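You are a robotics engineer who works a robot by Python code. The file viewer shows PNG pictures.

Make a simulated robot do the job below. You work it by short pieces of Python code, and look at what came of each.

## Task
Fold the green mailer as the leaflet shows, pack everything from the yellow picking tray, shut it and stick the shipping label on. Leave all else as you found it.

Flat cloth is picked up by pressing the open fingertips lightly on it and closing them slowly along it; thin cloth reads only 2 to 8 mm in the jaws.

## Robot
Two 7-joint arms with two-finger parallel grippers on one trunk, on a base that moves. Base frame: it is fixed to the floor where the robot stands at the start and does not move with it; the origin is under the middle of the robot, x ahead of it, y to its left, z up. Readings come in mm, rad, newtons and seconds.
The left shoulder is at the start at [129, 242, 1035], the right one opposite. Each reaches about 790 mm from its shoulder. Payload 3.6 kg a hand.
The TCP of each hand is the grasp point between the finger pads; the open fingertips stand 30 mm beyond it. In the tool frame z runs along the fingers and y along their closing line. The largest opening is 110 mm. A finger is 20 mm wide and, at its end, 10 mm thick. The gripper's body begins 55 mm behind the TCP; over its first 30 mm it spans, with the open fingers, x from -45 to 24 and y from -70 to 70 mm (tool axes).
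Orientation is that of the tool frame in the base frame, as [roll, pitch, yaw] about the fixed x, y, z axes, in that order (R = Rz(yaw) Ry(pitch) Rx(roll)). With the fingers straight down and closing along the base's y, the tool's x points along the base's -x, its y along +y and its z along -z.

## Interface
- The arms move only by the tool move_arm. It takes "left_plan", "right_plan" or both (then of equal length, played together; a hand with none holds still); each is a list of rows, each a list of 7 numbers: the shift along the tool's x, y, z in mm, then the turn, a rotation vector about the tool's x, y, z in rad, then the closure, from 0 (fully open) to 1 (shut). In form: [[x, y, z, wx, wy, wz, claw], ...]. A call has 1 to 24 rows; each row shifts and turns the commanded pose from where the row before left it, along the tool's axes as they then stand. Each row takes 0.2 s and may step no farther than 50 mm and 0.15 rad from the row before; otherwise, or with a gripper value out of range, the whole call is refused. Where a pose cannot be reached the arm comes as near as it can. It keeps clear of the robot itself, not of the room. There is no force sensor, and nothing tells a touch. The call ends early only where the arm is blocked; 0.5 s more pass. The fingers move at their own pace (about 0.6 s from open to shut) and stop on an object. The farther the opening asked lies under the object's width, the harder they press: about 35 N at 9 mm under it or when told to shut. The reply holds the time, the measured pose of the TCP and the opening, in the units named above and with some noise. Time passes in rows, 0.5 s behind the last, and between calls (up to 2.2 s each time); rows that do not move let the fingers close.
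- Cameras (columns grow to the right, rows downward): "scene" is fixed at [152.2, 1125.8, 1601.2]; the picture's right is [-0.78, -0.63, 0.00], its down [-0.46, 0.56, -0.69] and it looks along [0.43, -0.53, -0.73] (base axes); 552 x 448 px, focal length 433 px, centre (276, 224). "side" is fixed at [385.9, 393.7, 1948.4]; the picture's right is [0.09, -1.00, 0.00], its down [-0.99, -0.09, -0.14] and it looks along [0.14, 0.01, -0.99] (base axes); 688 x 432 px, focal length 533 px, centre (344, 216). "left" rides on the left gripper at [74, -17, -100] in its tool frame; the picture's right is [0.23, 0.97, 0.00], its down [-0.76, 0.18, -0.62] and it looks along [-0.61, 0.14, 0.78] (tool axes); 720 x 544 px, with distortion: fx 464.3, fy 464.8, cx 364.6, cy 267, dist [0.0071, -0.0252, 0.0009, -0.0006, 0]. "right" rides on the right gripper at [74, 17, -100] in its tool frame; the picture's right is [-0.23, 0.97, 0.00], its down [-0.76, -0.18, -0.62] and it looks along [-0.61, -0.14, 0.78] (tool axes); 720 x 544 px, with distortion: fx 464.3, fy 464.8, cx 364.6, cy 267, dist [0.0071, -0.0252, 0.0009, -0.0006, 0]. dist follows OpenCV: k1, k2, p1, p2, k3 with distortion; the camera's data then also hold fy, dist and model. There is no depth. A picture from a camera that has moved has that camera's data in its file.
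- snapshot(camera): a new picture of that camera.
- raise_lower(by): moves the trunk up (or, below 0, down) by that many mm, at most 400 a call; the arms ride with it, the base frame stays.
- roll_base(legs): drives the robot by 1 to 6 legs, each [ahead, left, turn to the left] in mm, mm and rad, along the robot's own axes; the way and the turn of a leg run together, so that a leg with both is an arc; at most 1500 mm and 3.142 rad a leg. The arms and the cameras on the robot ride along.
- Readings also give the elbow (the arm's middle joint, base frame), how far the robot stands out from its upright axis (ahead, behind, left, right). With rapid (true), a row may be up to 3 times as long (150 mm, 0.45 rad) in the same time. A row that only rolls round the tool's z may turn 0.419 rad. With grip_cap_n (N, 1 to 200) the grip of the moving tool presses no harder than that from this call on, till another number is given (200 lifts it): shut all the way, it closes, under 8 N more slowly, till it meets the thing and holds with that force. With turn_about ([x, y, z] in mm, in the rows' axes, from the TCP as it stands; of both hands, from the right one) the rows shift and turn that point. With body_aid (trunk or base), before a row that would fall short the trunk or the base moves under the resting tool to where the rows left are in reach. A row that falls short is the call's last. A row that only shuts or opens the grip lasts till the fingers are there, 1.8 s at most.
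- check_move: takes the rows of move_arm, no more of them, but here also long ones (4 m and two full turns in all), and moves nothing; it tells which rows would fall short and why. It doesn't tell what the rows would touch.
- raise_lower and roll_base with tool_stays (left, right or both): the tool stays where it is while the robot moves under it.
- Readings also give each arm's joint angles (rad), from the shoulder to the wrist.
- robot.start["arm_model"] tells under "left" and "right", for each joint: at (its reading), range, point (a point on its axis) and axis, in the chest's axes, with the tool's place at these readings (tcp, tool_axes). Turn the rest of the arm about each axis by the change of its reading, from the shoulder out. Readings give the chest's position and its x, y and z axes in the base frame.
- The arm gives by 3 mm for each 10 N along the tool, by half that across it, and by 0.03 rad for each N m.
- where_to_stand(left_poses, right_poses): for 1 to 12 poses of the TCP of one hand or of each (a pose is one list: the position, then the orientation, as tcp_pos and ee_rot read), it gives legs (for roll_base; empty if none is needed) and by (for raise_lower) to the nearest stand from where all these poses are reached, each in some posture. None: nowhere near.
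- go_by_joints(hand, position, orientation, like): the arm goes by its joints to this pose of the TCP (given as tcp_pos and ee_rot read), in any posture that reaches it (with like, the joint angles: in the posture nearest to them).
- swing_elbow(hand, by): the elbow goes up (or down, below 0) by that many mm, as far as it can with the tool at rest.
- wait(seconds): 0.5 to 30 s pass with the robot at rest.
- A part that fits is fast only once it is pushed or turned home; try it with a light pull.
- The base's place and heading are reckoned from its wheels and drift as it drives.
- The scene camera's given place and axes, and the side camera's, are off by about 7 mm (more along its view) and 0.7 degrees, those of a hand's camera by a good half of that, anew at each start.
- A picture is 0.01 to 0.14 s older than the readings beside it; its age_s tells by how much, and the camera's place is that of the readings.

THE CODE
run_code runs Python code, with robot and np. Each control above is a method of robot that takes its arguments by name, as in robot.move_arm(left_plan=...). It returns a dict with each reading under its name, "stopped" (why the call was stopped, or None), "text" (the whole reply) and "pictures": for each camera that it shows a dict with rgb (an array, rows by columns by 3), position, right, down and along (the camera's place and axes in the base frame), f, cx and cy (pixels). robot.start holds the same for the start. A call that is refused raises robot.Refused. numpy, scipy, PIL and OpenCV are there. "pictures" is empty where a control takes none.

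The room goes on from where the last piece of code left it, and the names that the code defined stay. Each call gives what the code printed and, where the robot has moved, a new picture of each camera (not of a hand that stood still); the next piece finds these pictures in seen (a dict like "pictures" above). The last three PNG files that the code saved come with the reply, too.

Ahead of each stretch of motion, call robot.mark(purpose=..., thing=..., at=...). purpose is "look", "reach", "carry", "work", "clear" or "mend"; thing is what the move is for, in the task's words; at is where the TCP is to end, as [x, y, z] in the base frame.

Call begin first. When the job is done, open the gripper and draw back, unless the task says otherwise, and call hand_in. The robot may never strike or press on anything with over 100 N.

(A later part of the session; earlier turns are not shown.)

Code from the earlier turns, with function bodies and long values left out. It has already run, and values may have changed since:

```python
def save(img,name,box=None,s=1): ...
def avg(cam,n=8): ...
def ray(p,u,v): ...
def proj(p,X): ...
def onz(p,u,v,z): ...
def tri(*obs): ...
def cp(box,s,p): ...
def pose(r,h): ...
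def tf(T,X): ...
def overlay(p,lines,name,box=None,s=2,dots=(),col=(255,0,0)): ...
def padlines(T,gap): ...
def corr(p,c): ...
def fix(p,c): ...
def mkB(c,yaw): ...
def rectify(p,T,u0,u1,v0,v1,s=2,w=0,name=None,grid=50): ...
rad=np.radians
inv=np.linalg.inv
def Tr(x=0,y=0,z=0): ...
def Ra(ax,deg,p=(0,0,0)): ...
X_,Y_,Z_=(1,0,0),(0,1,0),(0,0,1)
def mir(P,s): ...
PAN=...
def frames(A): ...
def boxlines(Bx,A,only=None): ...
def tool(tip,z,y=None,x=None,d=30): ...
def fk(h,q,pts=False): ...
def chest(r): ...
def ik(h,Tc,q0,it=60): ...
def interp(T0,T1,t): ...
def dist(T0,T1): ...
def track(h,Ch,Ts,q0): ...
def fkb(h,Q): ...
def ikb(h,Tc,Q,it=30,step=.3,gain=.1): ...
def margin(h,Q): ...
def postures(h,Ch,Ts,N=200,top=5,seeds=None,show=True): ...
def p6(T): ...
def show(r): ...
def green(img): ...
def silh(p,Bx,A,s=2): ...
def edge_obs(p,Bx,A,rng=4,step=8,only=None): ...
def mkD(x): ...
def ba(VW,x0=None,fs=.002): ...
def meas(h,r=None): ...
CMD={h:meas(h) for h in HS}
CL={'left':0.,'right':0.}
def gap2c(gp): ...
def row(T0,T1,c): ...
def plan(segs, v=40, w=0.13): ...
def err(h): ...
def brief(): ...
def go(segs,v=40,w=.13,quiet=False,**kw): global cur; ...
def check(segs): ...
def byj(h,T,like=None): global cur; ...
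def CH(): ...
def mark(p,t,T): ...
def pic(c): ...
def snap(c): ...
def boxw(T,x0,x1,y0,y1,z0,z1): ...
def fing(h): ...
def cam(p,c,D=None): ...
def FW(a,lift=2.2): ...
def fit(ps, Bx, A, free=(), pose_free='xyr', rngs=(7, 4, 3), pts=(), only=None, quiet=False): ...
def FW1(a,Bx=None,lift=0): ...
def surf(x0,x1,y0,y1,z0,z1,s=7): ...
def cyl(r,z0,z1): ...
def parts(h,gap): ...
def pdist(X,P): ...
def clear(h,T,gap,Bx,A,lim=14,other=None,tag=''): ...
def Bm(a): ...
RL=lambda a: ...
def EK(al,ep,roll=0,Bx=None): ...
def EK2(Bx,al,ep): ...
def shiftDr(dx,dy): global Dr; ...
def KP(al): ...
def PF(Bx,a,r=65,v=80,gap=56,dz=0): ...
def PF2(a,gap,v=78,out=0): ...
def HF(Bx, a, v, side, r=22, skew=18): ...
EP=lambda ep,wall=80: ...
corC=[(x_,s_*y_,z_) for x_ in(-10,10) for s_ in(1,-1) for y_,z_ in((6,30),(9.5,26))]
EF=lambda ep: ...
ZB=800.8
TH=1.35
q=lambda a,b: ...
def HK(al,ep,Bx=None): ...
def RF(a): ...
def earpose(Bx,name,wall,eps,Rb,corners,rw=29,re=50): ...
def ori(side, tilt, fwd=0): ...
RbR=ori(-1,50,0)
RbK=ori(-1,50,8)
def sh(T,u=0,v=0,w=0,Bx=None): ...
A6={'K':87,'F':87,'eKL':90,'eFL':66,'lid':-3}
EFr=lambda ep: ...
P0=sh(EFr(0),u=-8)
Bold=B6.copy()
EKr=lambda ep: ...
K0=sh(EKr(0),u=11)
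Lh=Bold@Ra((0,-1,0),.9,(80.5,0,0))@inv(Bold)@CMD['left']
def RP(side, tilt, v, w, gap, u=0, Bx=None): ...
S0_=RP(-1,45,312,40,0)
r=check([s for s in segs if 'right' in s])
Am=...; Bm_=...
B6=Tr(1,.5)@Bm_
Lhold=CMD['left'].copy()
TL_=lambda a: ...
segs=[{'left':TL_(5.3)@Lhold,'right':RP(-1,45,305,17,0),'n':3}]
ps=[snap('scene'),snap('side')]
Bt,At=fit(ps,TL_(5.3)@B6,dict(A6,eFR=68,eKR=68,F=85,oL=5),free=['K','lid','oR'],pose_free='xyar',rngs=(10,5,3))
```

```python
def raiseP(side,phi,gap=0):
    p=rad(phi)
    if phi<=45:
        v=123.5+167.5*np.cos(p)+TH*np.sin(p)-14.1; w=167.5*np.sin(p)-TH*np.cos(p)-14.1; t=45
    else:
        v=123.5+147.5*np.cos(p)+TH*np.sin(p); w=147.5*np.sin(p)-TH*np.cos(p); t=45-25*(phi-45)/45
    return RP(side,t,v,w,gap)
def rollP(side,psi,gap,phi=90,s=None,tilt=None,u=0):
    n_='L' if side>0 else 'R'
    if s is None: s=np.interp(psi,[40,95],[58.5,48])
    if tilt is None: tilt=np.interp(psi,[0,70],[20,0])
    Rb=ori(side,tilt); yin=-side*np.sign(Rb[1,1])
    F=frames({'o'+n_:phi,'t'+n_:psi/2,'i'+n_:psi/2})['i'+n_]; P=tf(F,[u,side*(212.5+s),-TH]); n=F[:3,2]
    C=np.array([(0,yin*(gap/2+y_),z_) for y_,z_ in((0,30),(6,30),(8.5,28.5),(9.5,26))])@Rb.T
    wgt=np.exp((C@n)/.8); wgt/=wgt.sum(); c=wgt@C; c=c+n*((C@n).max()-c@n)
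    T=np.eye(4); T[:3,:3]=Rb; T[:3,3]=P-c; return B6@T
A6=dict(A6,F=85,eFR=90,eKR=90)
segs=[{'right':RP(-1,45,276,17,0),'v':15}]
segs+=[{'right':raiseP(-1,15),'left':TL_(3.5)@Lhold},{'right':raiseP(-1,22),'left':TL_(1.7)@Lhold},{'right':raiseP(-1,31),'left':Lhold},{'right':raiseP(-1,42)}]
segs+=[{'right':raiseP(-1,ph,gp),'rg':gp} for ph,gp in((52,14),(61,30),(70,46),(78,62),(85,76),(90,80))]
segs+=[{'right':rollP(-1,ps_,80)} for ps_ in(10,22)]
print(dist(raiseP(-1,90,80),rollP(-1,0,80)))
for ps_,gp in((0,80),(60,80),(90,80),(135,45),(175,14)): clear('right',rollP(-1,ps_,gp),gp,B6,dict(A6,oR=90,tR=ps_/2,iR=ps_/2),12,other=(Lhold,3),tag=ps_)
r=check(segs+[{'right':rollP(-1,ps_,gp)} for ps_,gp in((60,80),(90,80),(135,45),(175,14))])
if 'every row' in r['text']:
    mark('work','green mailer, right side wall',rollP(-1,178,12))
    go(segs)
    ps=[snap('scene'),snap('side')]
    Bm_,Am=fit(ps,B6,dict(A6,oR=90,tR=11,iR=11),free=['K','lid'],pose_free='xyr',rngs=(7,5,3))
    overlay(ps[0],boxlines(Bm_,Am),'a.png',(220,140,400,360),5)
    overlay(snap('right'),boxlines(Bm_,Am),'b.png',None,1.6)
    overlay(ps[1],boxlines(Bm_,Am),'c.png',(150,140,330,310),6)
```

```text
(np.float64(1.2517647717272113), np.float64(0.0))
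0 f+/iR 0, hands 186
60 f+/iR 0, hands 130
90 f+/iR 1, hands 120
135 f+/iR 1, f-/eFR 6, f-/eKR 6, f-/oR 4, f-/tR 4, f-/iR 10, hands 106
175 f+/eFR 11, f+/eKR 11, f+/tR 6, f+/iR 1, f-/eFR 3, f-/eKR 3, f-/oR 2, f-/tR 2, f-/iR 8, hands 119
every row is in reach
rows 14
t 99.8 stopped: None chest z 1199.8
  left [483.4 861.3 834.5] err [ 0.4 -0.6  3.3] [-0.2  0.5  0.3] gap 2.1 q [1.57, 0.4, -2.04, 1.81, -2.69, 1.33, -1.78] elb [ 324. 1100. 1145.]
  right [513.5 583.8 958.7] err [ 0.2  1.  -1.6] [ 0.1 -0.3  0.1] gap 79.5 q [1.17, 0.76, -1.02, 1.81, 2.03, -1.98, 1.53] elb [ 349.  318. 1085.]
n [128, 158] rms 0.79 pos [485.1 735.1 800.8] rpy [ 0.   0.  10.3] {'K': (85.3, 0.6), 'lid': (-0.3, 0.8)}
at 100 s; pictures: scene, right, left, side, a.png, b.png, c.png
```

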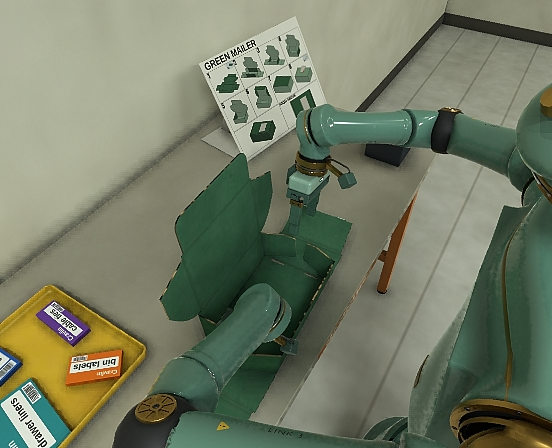

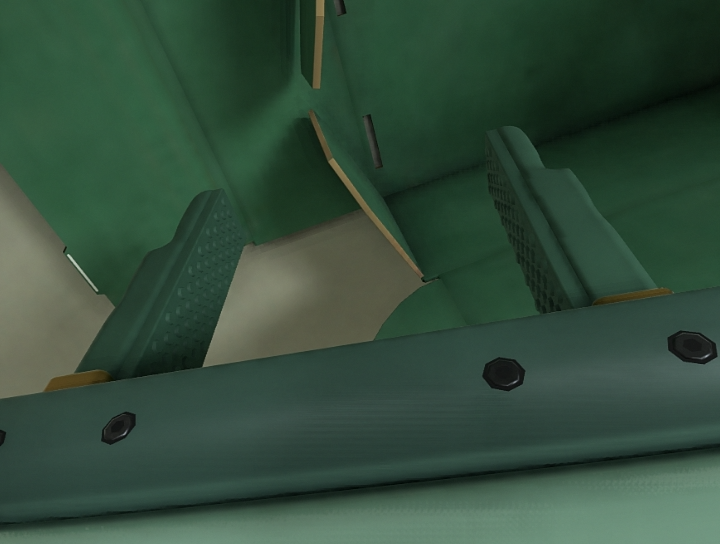

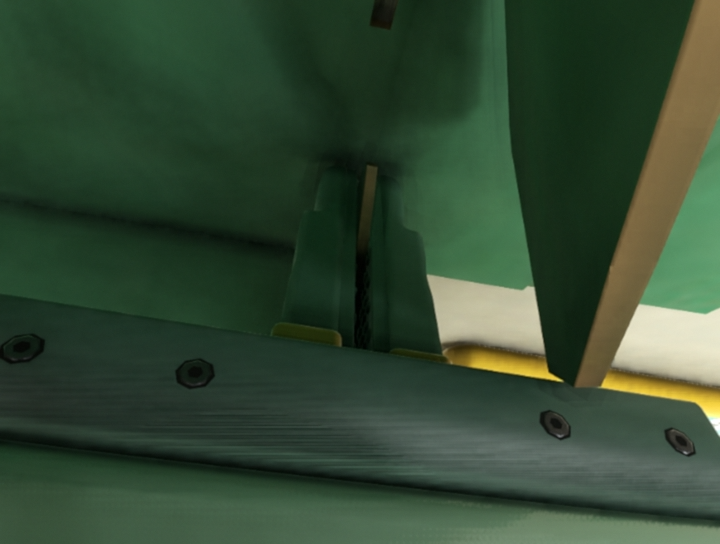

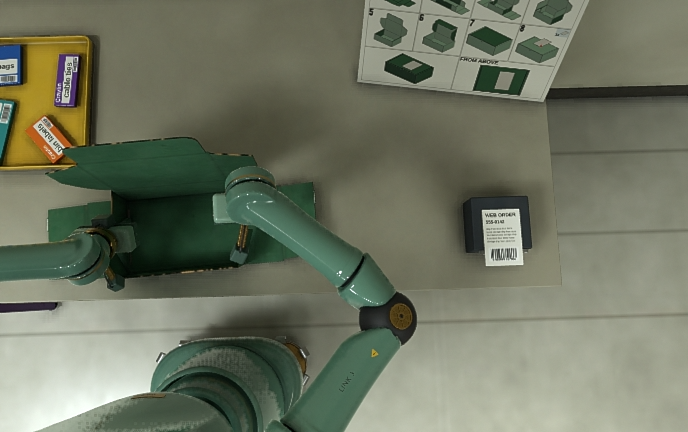

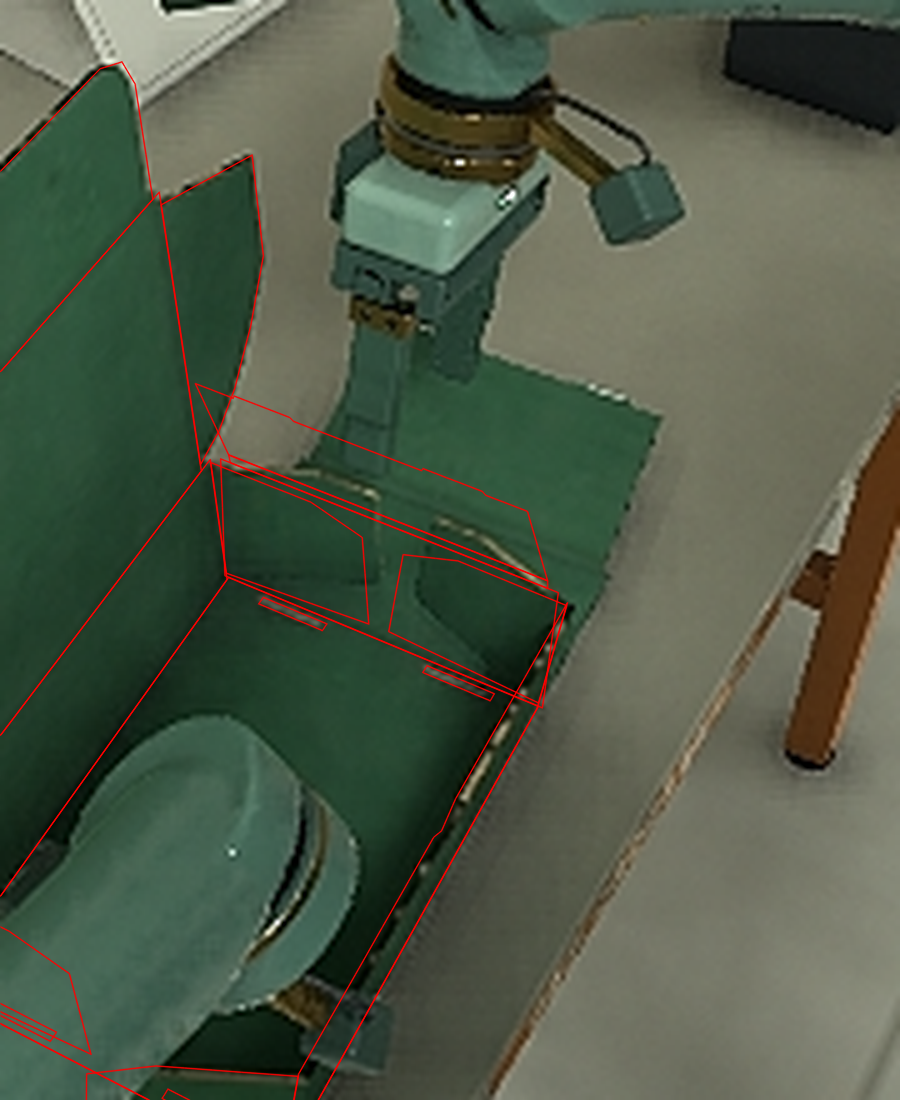

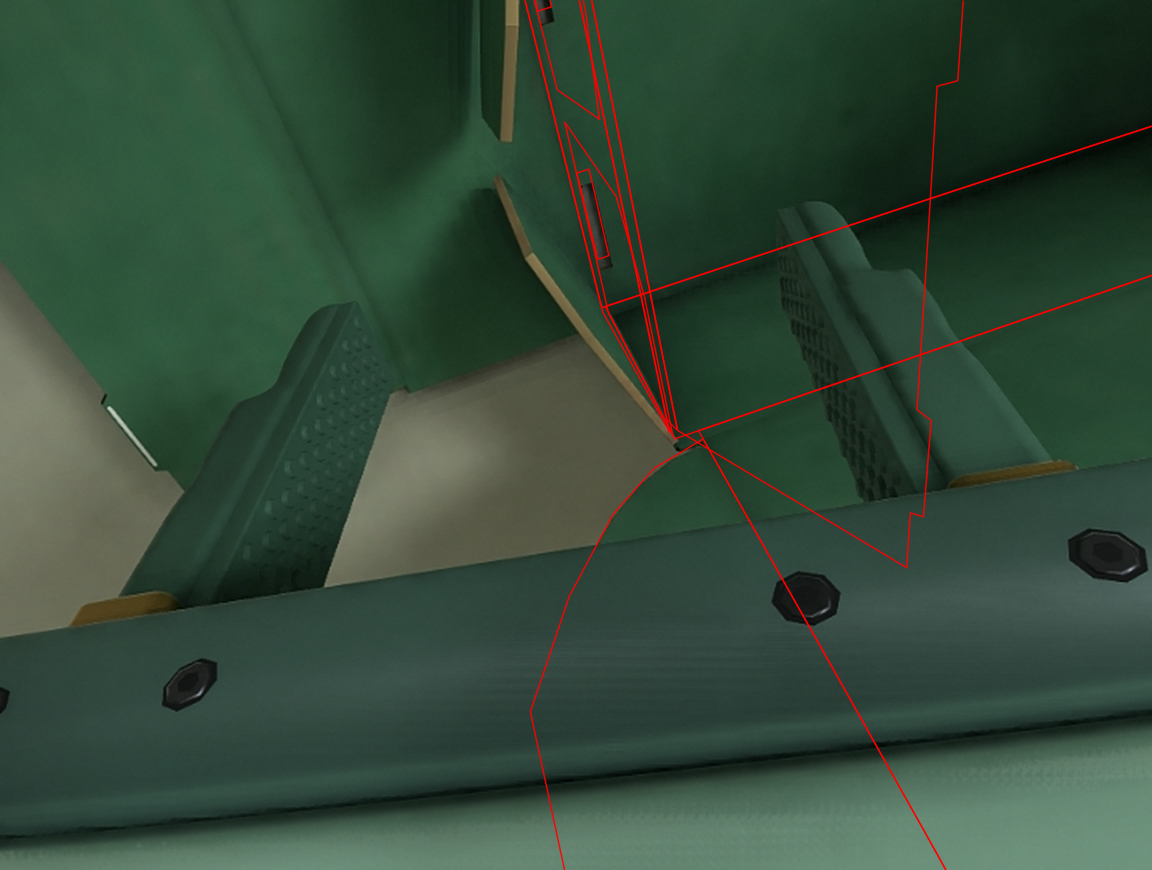

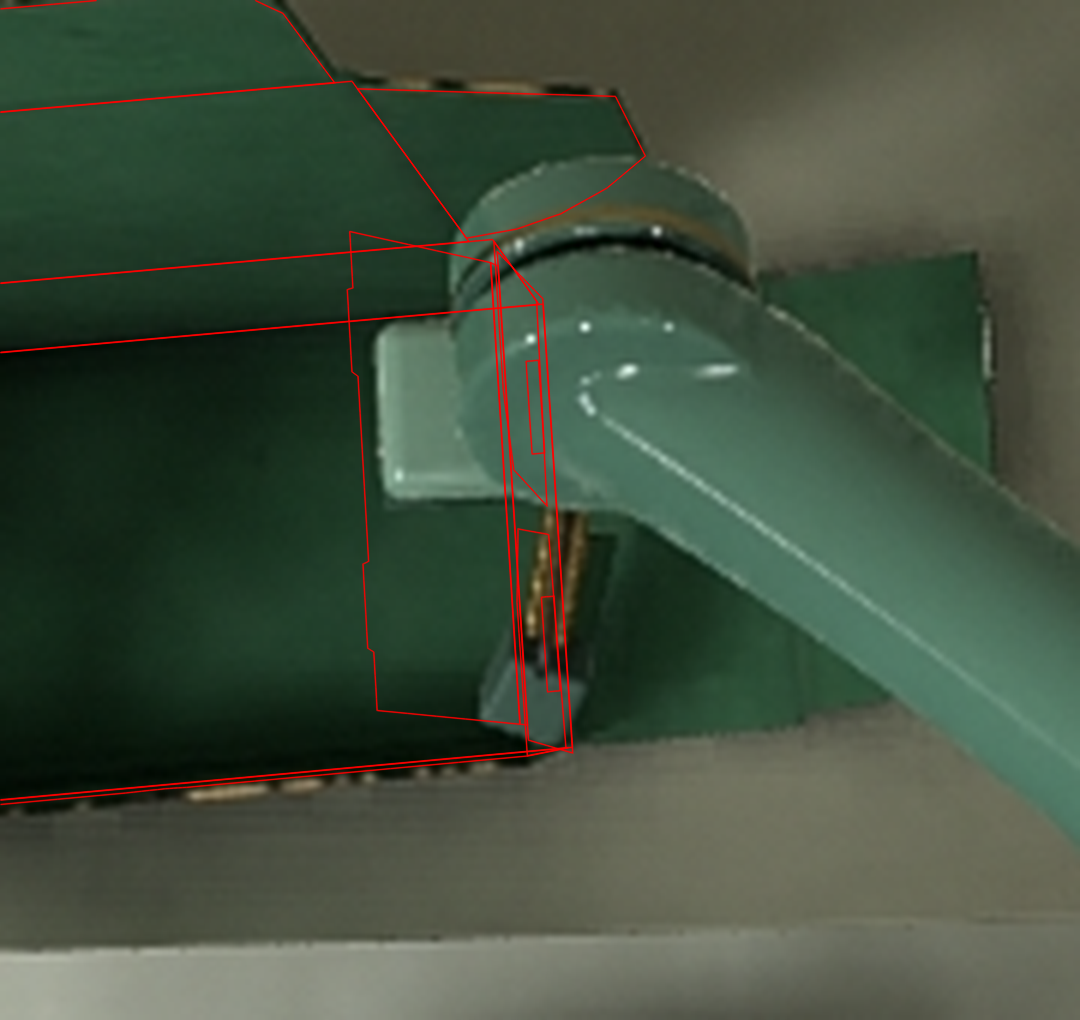

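```python
pr=snap('right')
pt=[(pr,'oR',(82.5,-206),q(410,391)),(pr,'iR',(30,-294),q(103,402)),(pr,'iR',(56,-294),q(157,470)),(pr,'base',(60,-118.3),q(606,267)),(pr,'eKR',(160,-122),q(672,440)),(pr,'eKR',(156,-173),q(530,258)),(pr,'eKR',(144,-198),q(500,180)),(pr,'eFR',(-143,-198),q(506,141)),(pr,'eFR',(-155.5,-173),q(512,26))]
Bq,Aq=fit([],B6,dict(A6,eFR=68,eKR=68,oR=8,iR=5),free=['oR','iR','eKR','eFR','F','K'],pts=pt,rngs=(0,),pose_free='xy')
overlay(pr,boxlines(Bq,Aq),'b.png',None,1.6)
Bq2,Aq2=fit(ps,B6,Aq,free=['oR','iR'],rngs=(7,4,3))
overlay(ps[0],boxlines(Bq2,Aq2),'a.png',(220,140,400,360),5)
save(pr['rgb'],'c.png',(260,40,440,220),6)
```

```text
n [] rms 21.70 pos [489.3 736.2 800.8] rpy [ 0.   0.  10.2] {'oR': (2.8, 0.3), 'iR': (26.0, 1.1), 'eKR': (68.7, 0.2), 'eFR': (71.2, 0.2), 'F': (83.0, 0.2), 'K': (100.7, 0.2)}
n [88, 74] rms 0.91 pos [487.3 735.2 800.8] rpy [ 0.   0.  10.5] {'oR': (0.1, 1.1), 'iR': (29.7, 2.5)}
at 100 s; pictures: b.png, a.png, c.png
```

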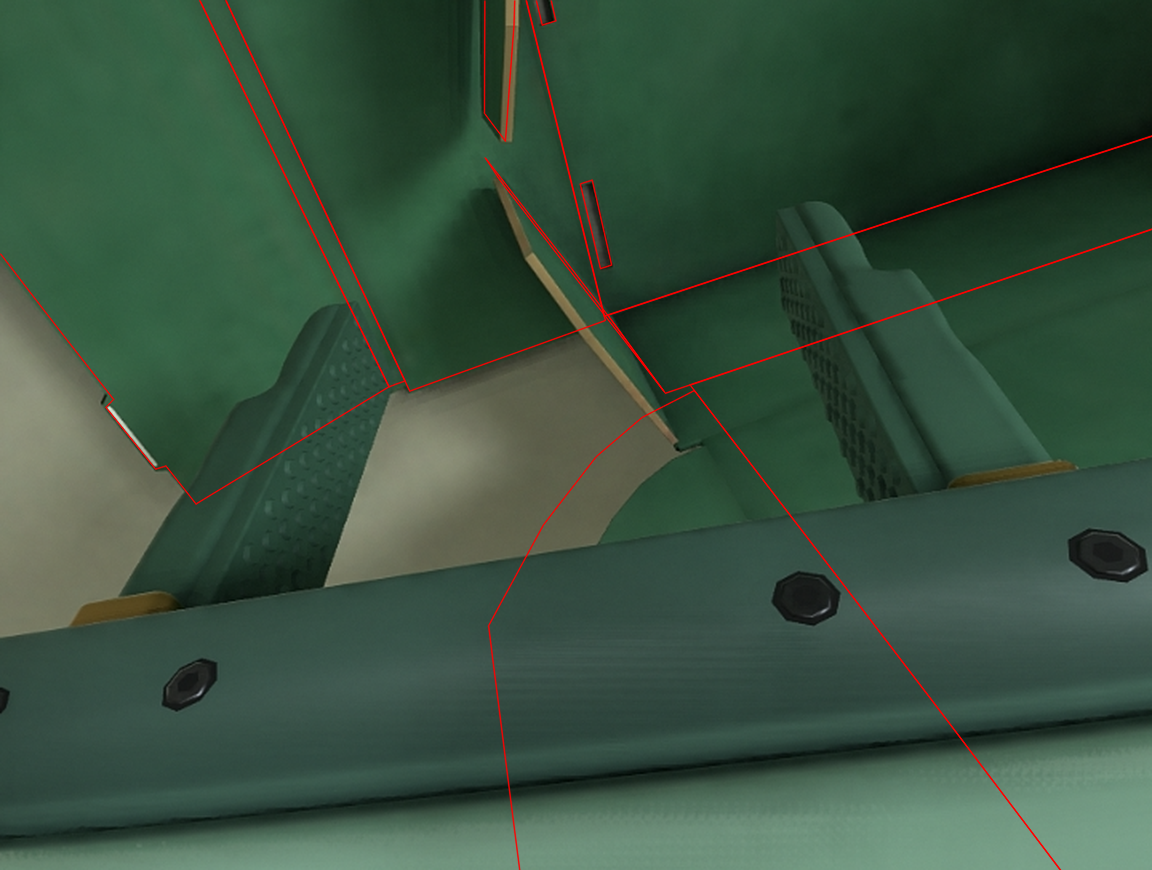

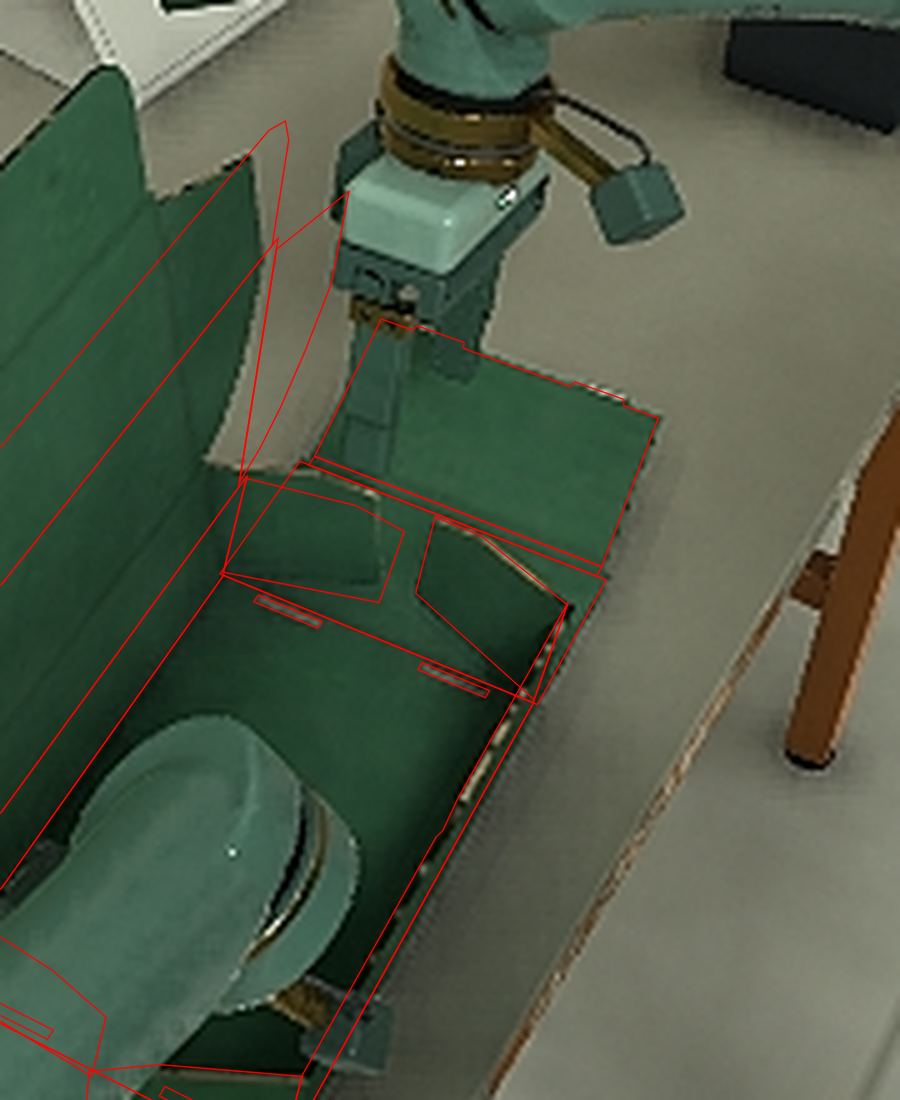

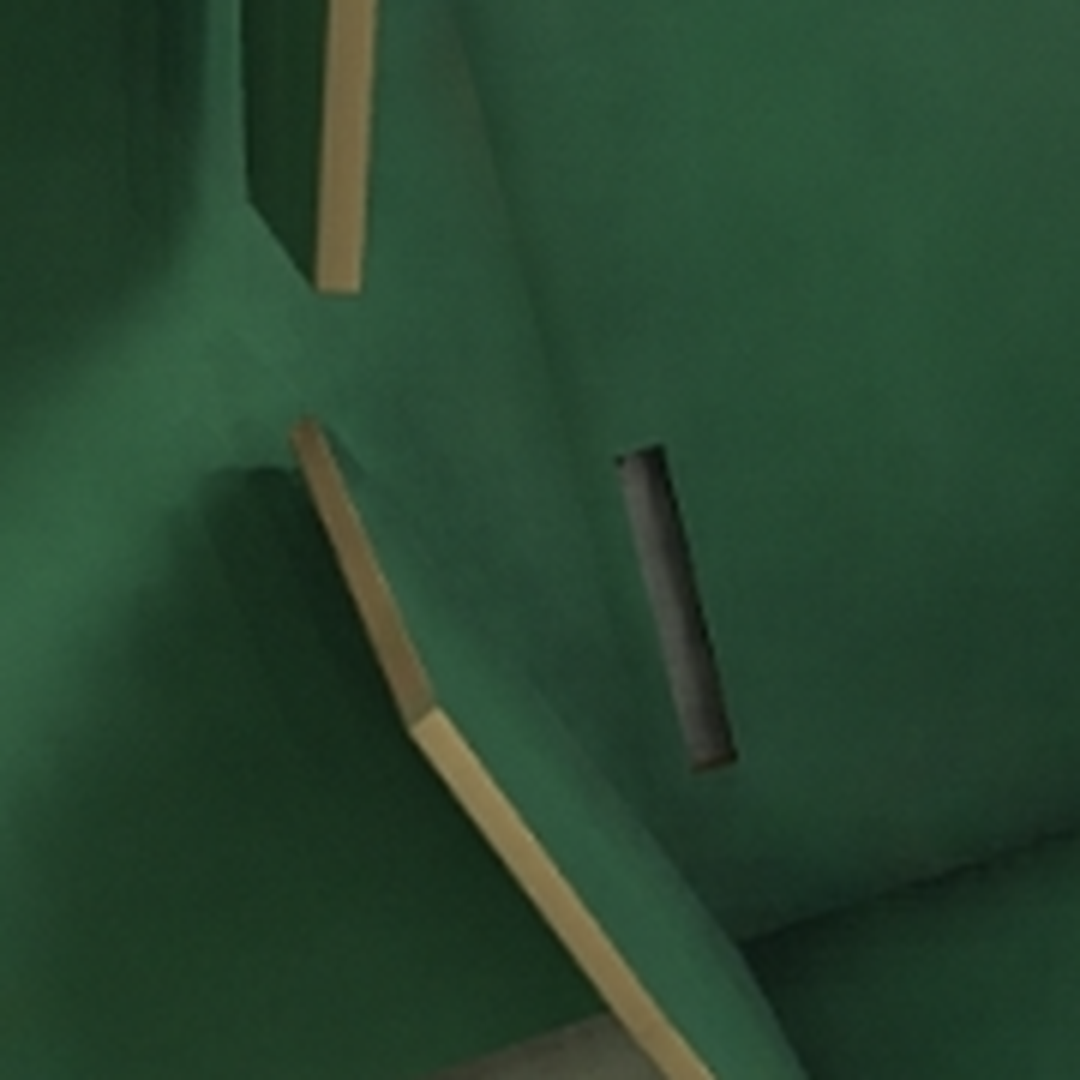

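```python
B6=interp(Bm_,Bq2,.6); B6[2,3]=ZB
A6=dict(A6,K=87,F=84.5,eFR=70,eKR=69,oR=1.5,tR=14,iR=14)
def both(side,ep,re=58,z=15,Bx=None,u=0):
    a=rad(ep); uu=83-re*np.sin(a)-TH*abs(np.cos(a)); vv=122+re*np.cos(a)+TH*np.sin(a)
    gp=float(np.clip(2*(uu-15),22,110))
    return (B6 if Bx is None else Bx)@tool((u,side*(vv+10),z),(0,0,-1),x=(0,side,0)),gp
for ep in(70,90,120,145,168):
    T,gp=both(-1,ep); clear('right',T,gp,B6,dict(A6,eFR=ep,eKR=ep),14,other=(Lhold,3),tag=(ep,round(gp)))
E0=sh(both(-1,70)[0],v=-16); Eup=sh(E0,w=85)
clear('right',E0,26,B6,A6,14); clear('right',Eup,26,B6,A6,14)
check([{'right':Eup},{'right':E0}]+[{'right':both(-1,ep)[0]} for ep in(120,168,90)]);
```

```text
(70, 26) f+/eFR 0, f+/oR 14, f-/eKR 0, f-/oR 14, hands 171
(90, 22) f+/eFR 1, f-/eKR 1, hands 152
(120, 34) f+/eFR 2, f-/eKR 1, hands 123
(145, 67) f+/eFR 2, f-/eKR 1, hands 104
(168, 109) f+/eFR 3, f-/K 13, f-/eKR 1, hands 94
 f+/eFR 11, f+/oR 14, f-/eKR 10, f-/oR 14
 
every row is in reach
at 100 s; pictures: scene, side
```

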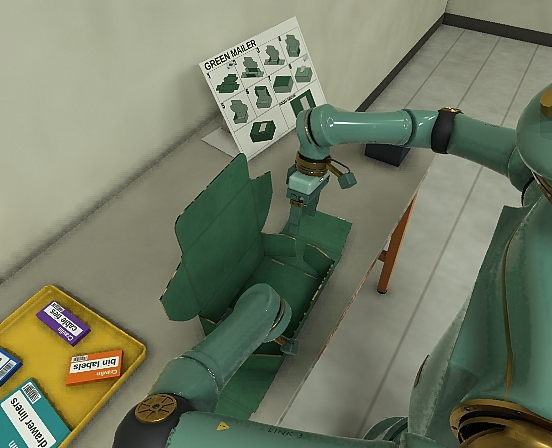

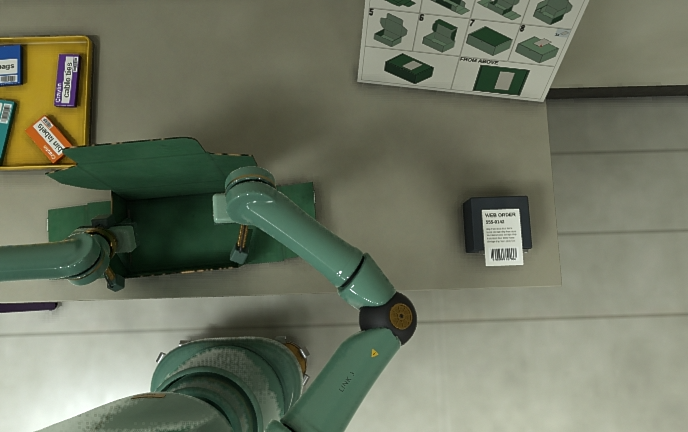

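```python
eps=[75,90,105,120,133,145,154,162,168]
segs=[{'right':Eup,'rg':26},{'right':E0,'v':35}]+[{'right':both(-1,ep)[0],'rg':both(-1,ep)[1]} for ep in eps]+[{'n':2}]
mark('mend','green mailer, right ears',both(-1,168)[0])
go(segs,w=.145)
save(snap('right')['rgb'],'a.png',None,1)
back=[160,148,135,120,105,90,75]
segs=[{'right':both(-1,ep)[0],'rg':both(-1,e0)[1]} for ep,e0 in zip(back,[160]+back[:-1])]+[{'right':sh(E0,w=20,v=4)},{'right':sh(E0,w=70,v=-25)}]
go(segs)
ps=[snap('scene'),snap('side')]
Bm_,Am=fit(ps,B6,dict(A6,eFR=86,eKR=86),free=['K','lid','F'],pose_free='xyr',rngs=(7,5,3))
overlay(ps[0],boxlines(Bm_,Am),'b.png',(220,140,400,360),5)
overlay(snap('right'),boxlines(Bm_,Am),'c.png',None,1.6)
```

```text
rows 25
t 105.4 stopped: None chest z 1200.4
  left [483.4 861.4 834.5] err [ 0.4 -0.5  3.3] [-0.2  0.3  0.3] gap 2.1 q [1.57, 0.4, -2.04, 1.81, -2.69, 1.33, -1.78] elb [ 323. 1098. 1144.]
  right [501.7 661.6 844.1] err [ 1.6  0.7 -1.7] [-0.2  0.1 -0.2] gap 109.4 q [0.9, 0.35, -0.96, 1.6, 1.62, -2.24, 0.11] elb [340. 430. 992.]
rows 10
t 107.9 stopped: None chest z 1199.6
  left [483.4 861.4 834.4] err [ 0.4 -0.5  3.2] [-0.2  0.3  0.3] gap 2.1 q [1.57, 0.4, -2.04, 1.81, -2.69, 1.33, -1.78] elb [ 326. 1100. 1144.]
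  right [522.1 545.4 915.9] err [0.5 1.2 0.1] [ 0.2 -0.1 -0.2] gap 22.5 q [0.98, 0.67, -0.86, 1.78, 1.92, -2.34, 0.08] elb [ 336.  334. 1038.]
n [166, 197] rms 0.71 pos [485.6 735.6 800.8] rpy [ 0.   0.  10.4] {'K': (86.0, 0.6), 'lid': (-1.0, 0.8), 'F': (84.8, 0.4)}
at 108 s; pictures: scene, right, side, a.png, b.png, c.png
```

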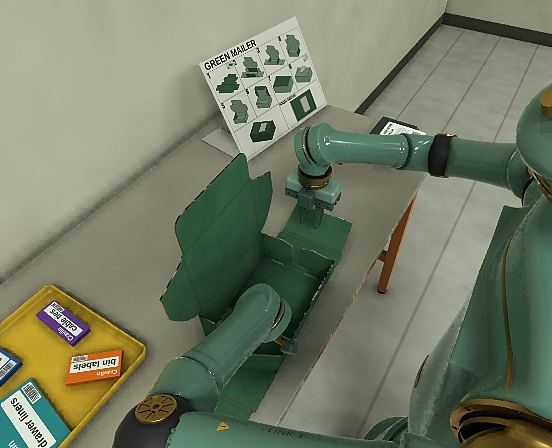

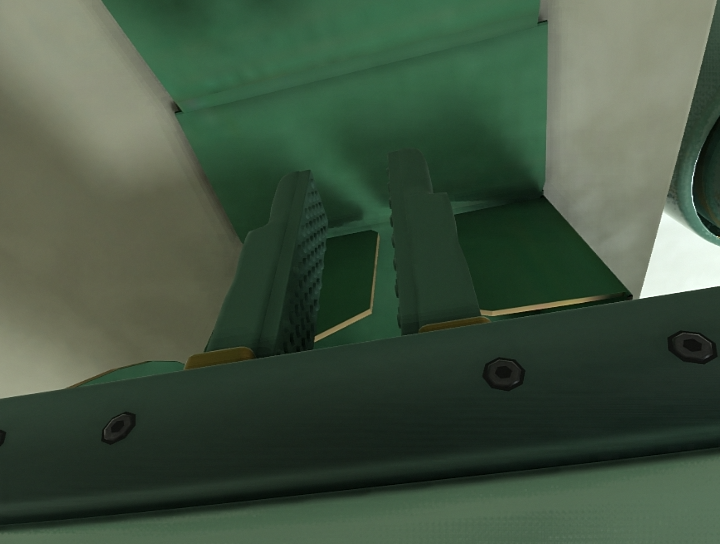

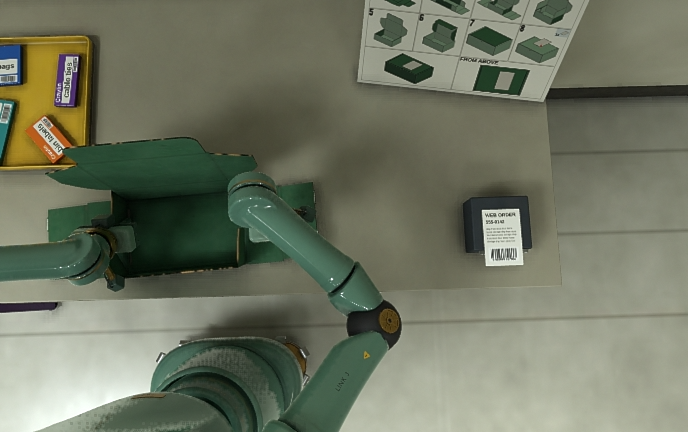

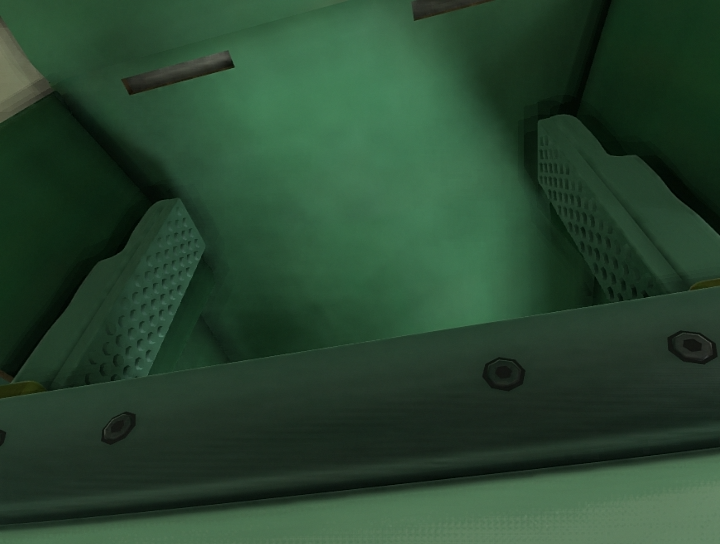

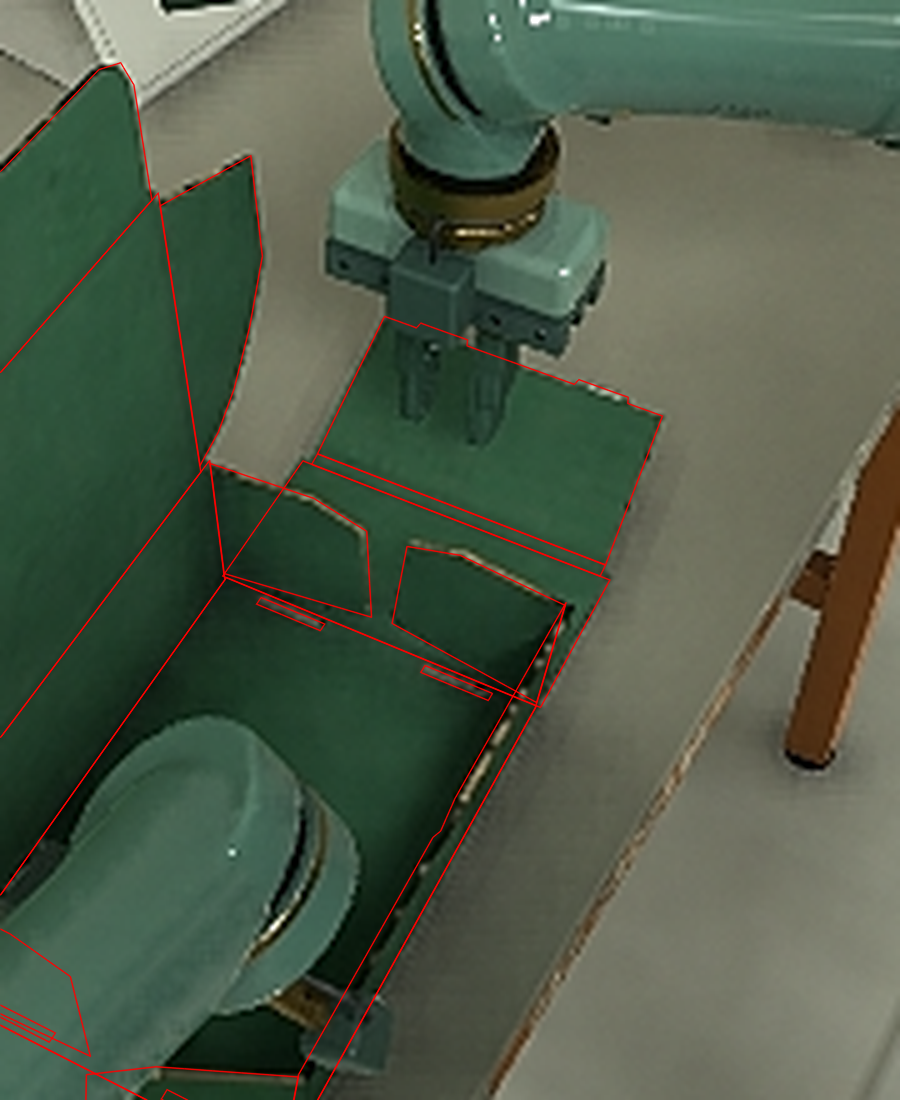

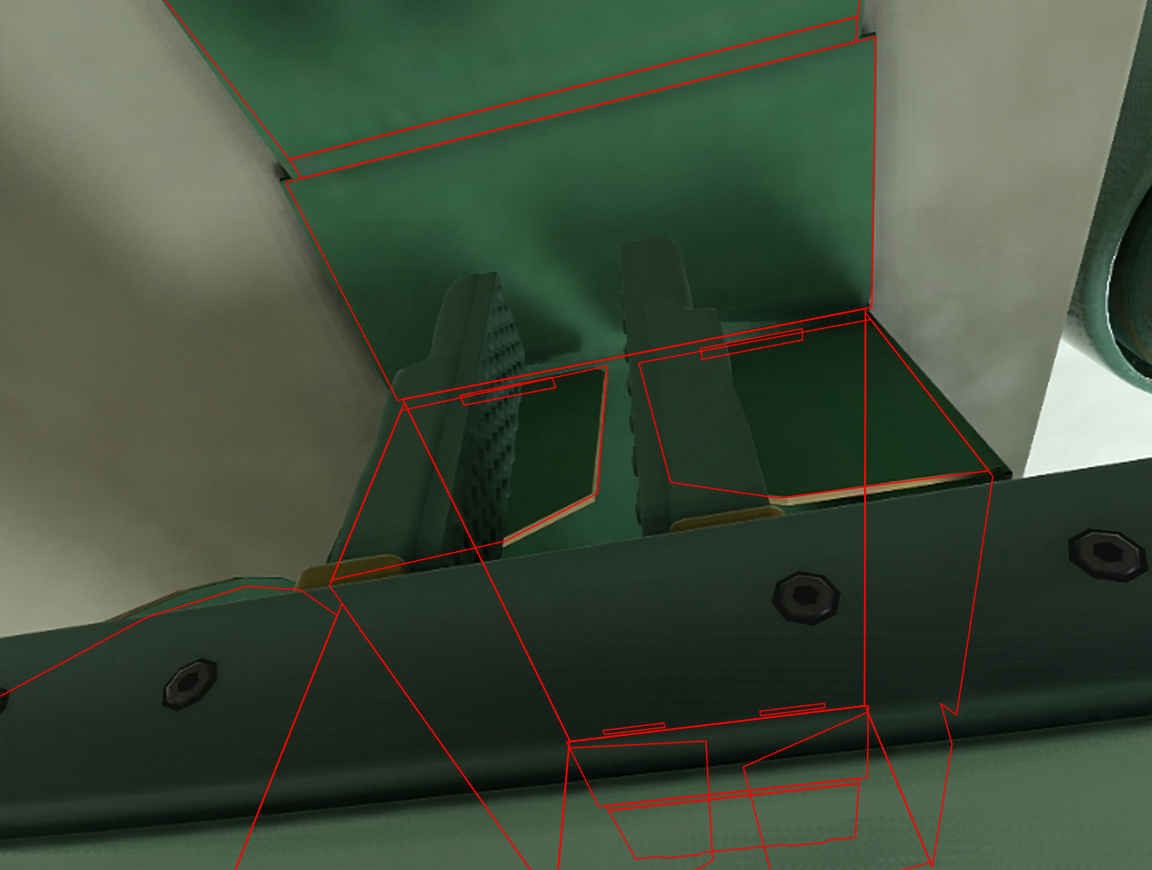

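```python
import inspect
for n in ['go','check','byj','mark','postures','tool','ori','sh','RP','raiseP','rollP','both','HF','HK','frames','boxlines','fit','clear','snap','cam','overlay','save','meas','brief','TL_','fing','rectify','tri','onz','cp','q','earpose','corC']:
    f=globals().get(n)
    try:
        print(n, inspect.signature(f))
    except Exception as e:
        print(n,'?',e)
print(PAN)
print(A6); print(Am)
print(np.round(B6,3)); print(np.round(Bm_,3))
print(CL)
brief()
```

```text
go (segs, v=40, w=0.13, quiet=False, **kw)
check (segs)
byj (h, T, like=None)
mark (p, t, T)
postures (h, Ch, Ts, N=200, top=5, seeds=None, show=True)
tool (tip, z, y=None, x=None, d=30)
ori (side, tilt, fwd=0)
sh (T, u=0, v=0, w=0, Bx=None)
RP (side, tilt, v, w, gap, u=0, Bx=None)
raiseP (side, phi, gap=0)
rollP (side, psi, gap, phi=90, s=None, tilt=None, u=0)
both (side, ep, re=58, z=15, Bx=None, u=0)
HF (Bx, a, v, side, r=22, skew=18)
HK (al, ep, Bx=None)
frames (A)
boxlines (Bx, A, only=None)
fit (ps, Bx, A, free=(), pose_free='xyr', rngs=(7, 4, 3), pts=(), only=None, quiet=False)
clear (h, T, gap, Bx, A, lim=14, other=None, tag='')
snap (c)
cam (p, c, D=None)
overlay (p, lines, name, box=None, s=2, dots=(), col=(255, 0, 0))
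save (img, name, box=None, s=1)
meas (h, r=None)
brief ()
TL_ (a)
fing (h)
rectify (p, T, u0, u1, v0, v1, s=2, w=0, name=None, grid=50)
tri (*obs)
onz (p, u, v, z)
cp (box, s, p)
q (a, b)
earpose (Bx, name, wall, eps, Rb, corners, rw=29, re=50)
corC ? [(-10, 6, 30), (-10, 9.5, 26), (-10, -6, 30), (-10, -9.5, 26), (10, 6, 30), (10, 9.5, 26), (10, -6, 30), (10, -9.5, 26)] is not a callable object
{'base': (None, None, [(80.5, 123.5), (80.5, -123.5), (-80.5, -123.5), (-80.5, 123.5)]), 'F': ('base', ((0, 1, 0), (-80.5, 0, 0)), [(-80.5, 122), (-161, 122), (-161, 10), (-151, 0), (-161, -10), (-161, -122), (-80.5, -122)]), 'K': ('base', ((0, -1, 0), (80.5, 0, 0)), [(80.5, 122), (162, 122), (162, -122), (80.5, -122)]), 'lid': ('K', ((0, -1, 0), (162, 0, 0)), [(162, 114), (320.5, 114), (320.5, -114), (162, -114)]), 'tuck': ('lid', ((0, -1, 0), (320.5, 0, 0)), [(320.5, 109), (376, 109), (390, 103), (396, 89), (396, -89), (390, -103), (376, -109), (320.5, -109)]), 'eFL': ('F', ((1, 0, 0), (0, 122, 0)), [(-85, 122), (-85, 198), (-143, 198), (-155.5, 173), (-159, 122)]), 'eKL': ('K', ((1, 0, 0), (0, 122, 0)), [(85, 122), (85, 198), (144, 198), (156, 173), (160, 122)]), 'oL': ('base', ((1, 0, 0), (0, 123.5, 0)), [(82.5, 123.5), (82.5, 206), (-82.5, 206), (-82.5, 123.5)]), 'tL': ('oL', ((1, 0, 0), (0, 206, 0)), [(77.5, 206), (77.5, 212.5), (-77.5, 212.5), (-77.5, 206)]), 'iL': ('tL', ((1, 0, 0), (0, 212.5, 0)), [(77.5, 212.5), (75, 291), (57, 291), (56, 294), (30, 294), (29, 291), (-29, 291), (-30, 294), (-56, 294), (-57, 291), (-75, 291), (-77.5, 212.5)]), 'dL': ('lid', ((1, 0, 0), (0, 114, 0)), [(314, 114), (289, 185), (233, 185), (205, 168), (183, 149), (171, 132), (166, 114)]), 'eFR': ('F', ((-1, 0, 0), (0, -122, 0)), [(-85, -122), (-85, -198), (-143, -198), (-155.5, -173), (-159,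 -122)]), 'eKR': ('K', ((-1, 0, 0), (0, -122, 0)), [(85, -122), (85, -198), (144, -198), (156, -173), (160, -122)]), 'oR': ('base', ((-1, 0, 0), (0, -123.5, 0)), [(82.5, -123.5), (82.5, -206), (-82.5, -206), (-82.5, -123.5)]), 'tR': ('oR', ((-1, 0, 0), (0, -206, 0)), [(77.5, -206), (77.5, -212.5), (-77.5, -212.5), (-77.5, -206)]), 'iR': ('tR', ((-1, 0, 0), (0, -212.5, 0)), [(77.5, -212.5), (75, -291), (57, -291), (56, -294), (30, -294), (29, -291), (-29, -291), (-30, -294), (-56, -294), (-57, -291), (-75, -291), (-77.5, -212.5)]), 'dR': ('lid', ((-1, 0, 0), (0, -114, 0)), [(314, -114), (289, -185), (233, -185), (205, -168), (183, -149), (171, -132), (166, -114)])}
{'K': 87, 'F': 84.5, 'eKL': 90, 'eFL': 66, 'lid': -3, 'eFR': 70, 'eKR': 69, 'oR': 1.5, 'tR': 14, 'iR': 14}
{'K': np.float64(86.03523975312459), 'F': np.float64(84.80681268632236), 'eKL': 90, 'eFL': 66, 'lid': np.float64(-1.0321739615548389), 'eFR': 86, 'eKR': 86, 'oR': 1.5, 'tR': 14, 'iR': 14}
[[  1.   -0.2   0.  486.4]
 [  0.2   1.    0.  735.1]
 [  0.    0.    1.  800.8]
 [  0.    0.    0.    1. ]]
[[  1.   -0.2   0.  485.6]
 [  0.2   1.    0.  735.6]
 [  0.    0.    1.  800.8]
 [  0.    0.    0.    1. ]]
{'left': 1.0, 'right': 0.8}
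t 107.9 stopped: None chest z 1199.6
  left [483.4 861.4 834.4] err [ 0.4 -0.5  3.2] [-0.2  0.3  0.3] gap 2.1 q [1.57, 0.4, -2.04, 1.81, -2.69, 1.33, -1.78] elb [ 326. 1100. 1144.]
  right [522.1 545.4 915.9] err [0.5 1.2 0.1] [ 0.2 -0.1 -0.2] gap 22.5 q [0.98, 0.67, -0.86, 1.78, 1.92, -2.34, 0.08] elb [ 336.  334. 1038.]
at 108 s; pictures: none, as the robot has not moved
```

```python
ps={c:snap(c) for c in ['scene','side','left','right']}
A_=dict(Am)
overlay(ps['side'],boxlines(Bm_,A_),'a.png',s=2)
overlay(ps['scene'],boxlines(Bm_,A_),'b.png',s=2)
overlay(ps['right'],boxlines(Bm_,A_),'c.png',s=1.6)
```

```text
at 108 s; pictures: a.png, b.png, c.png
```

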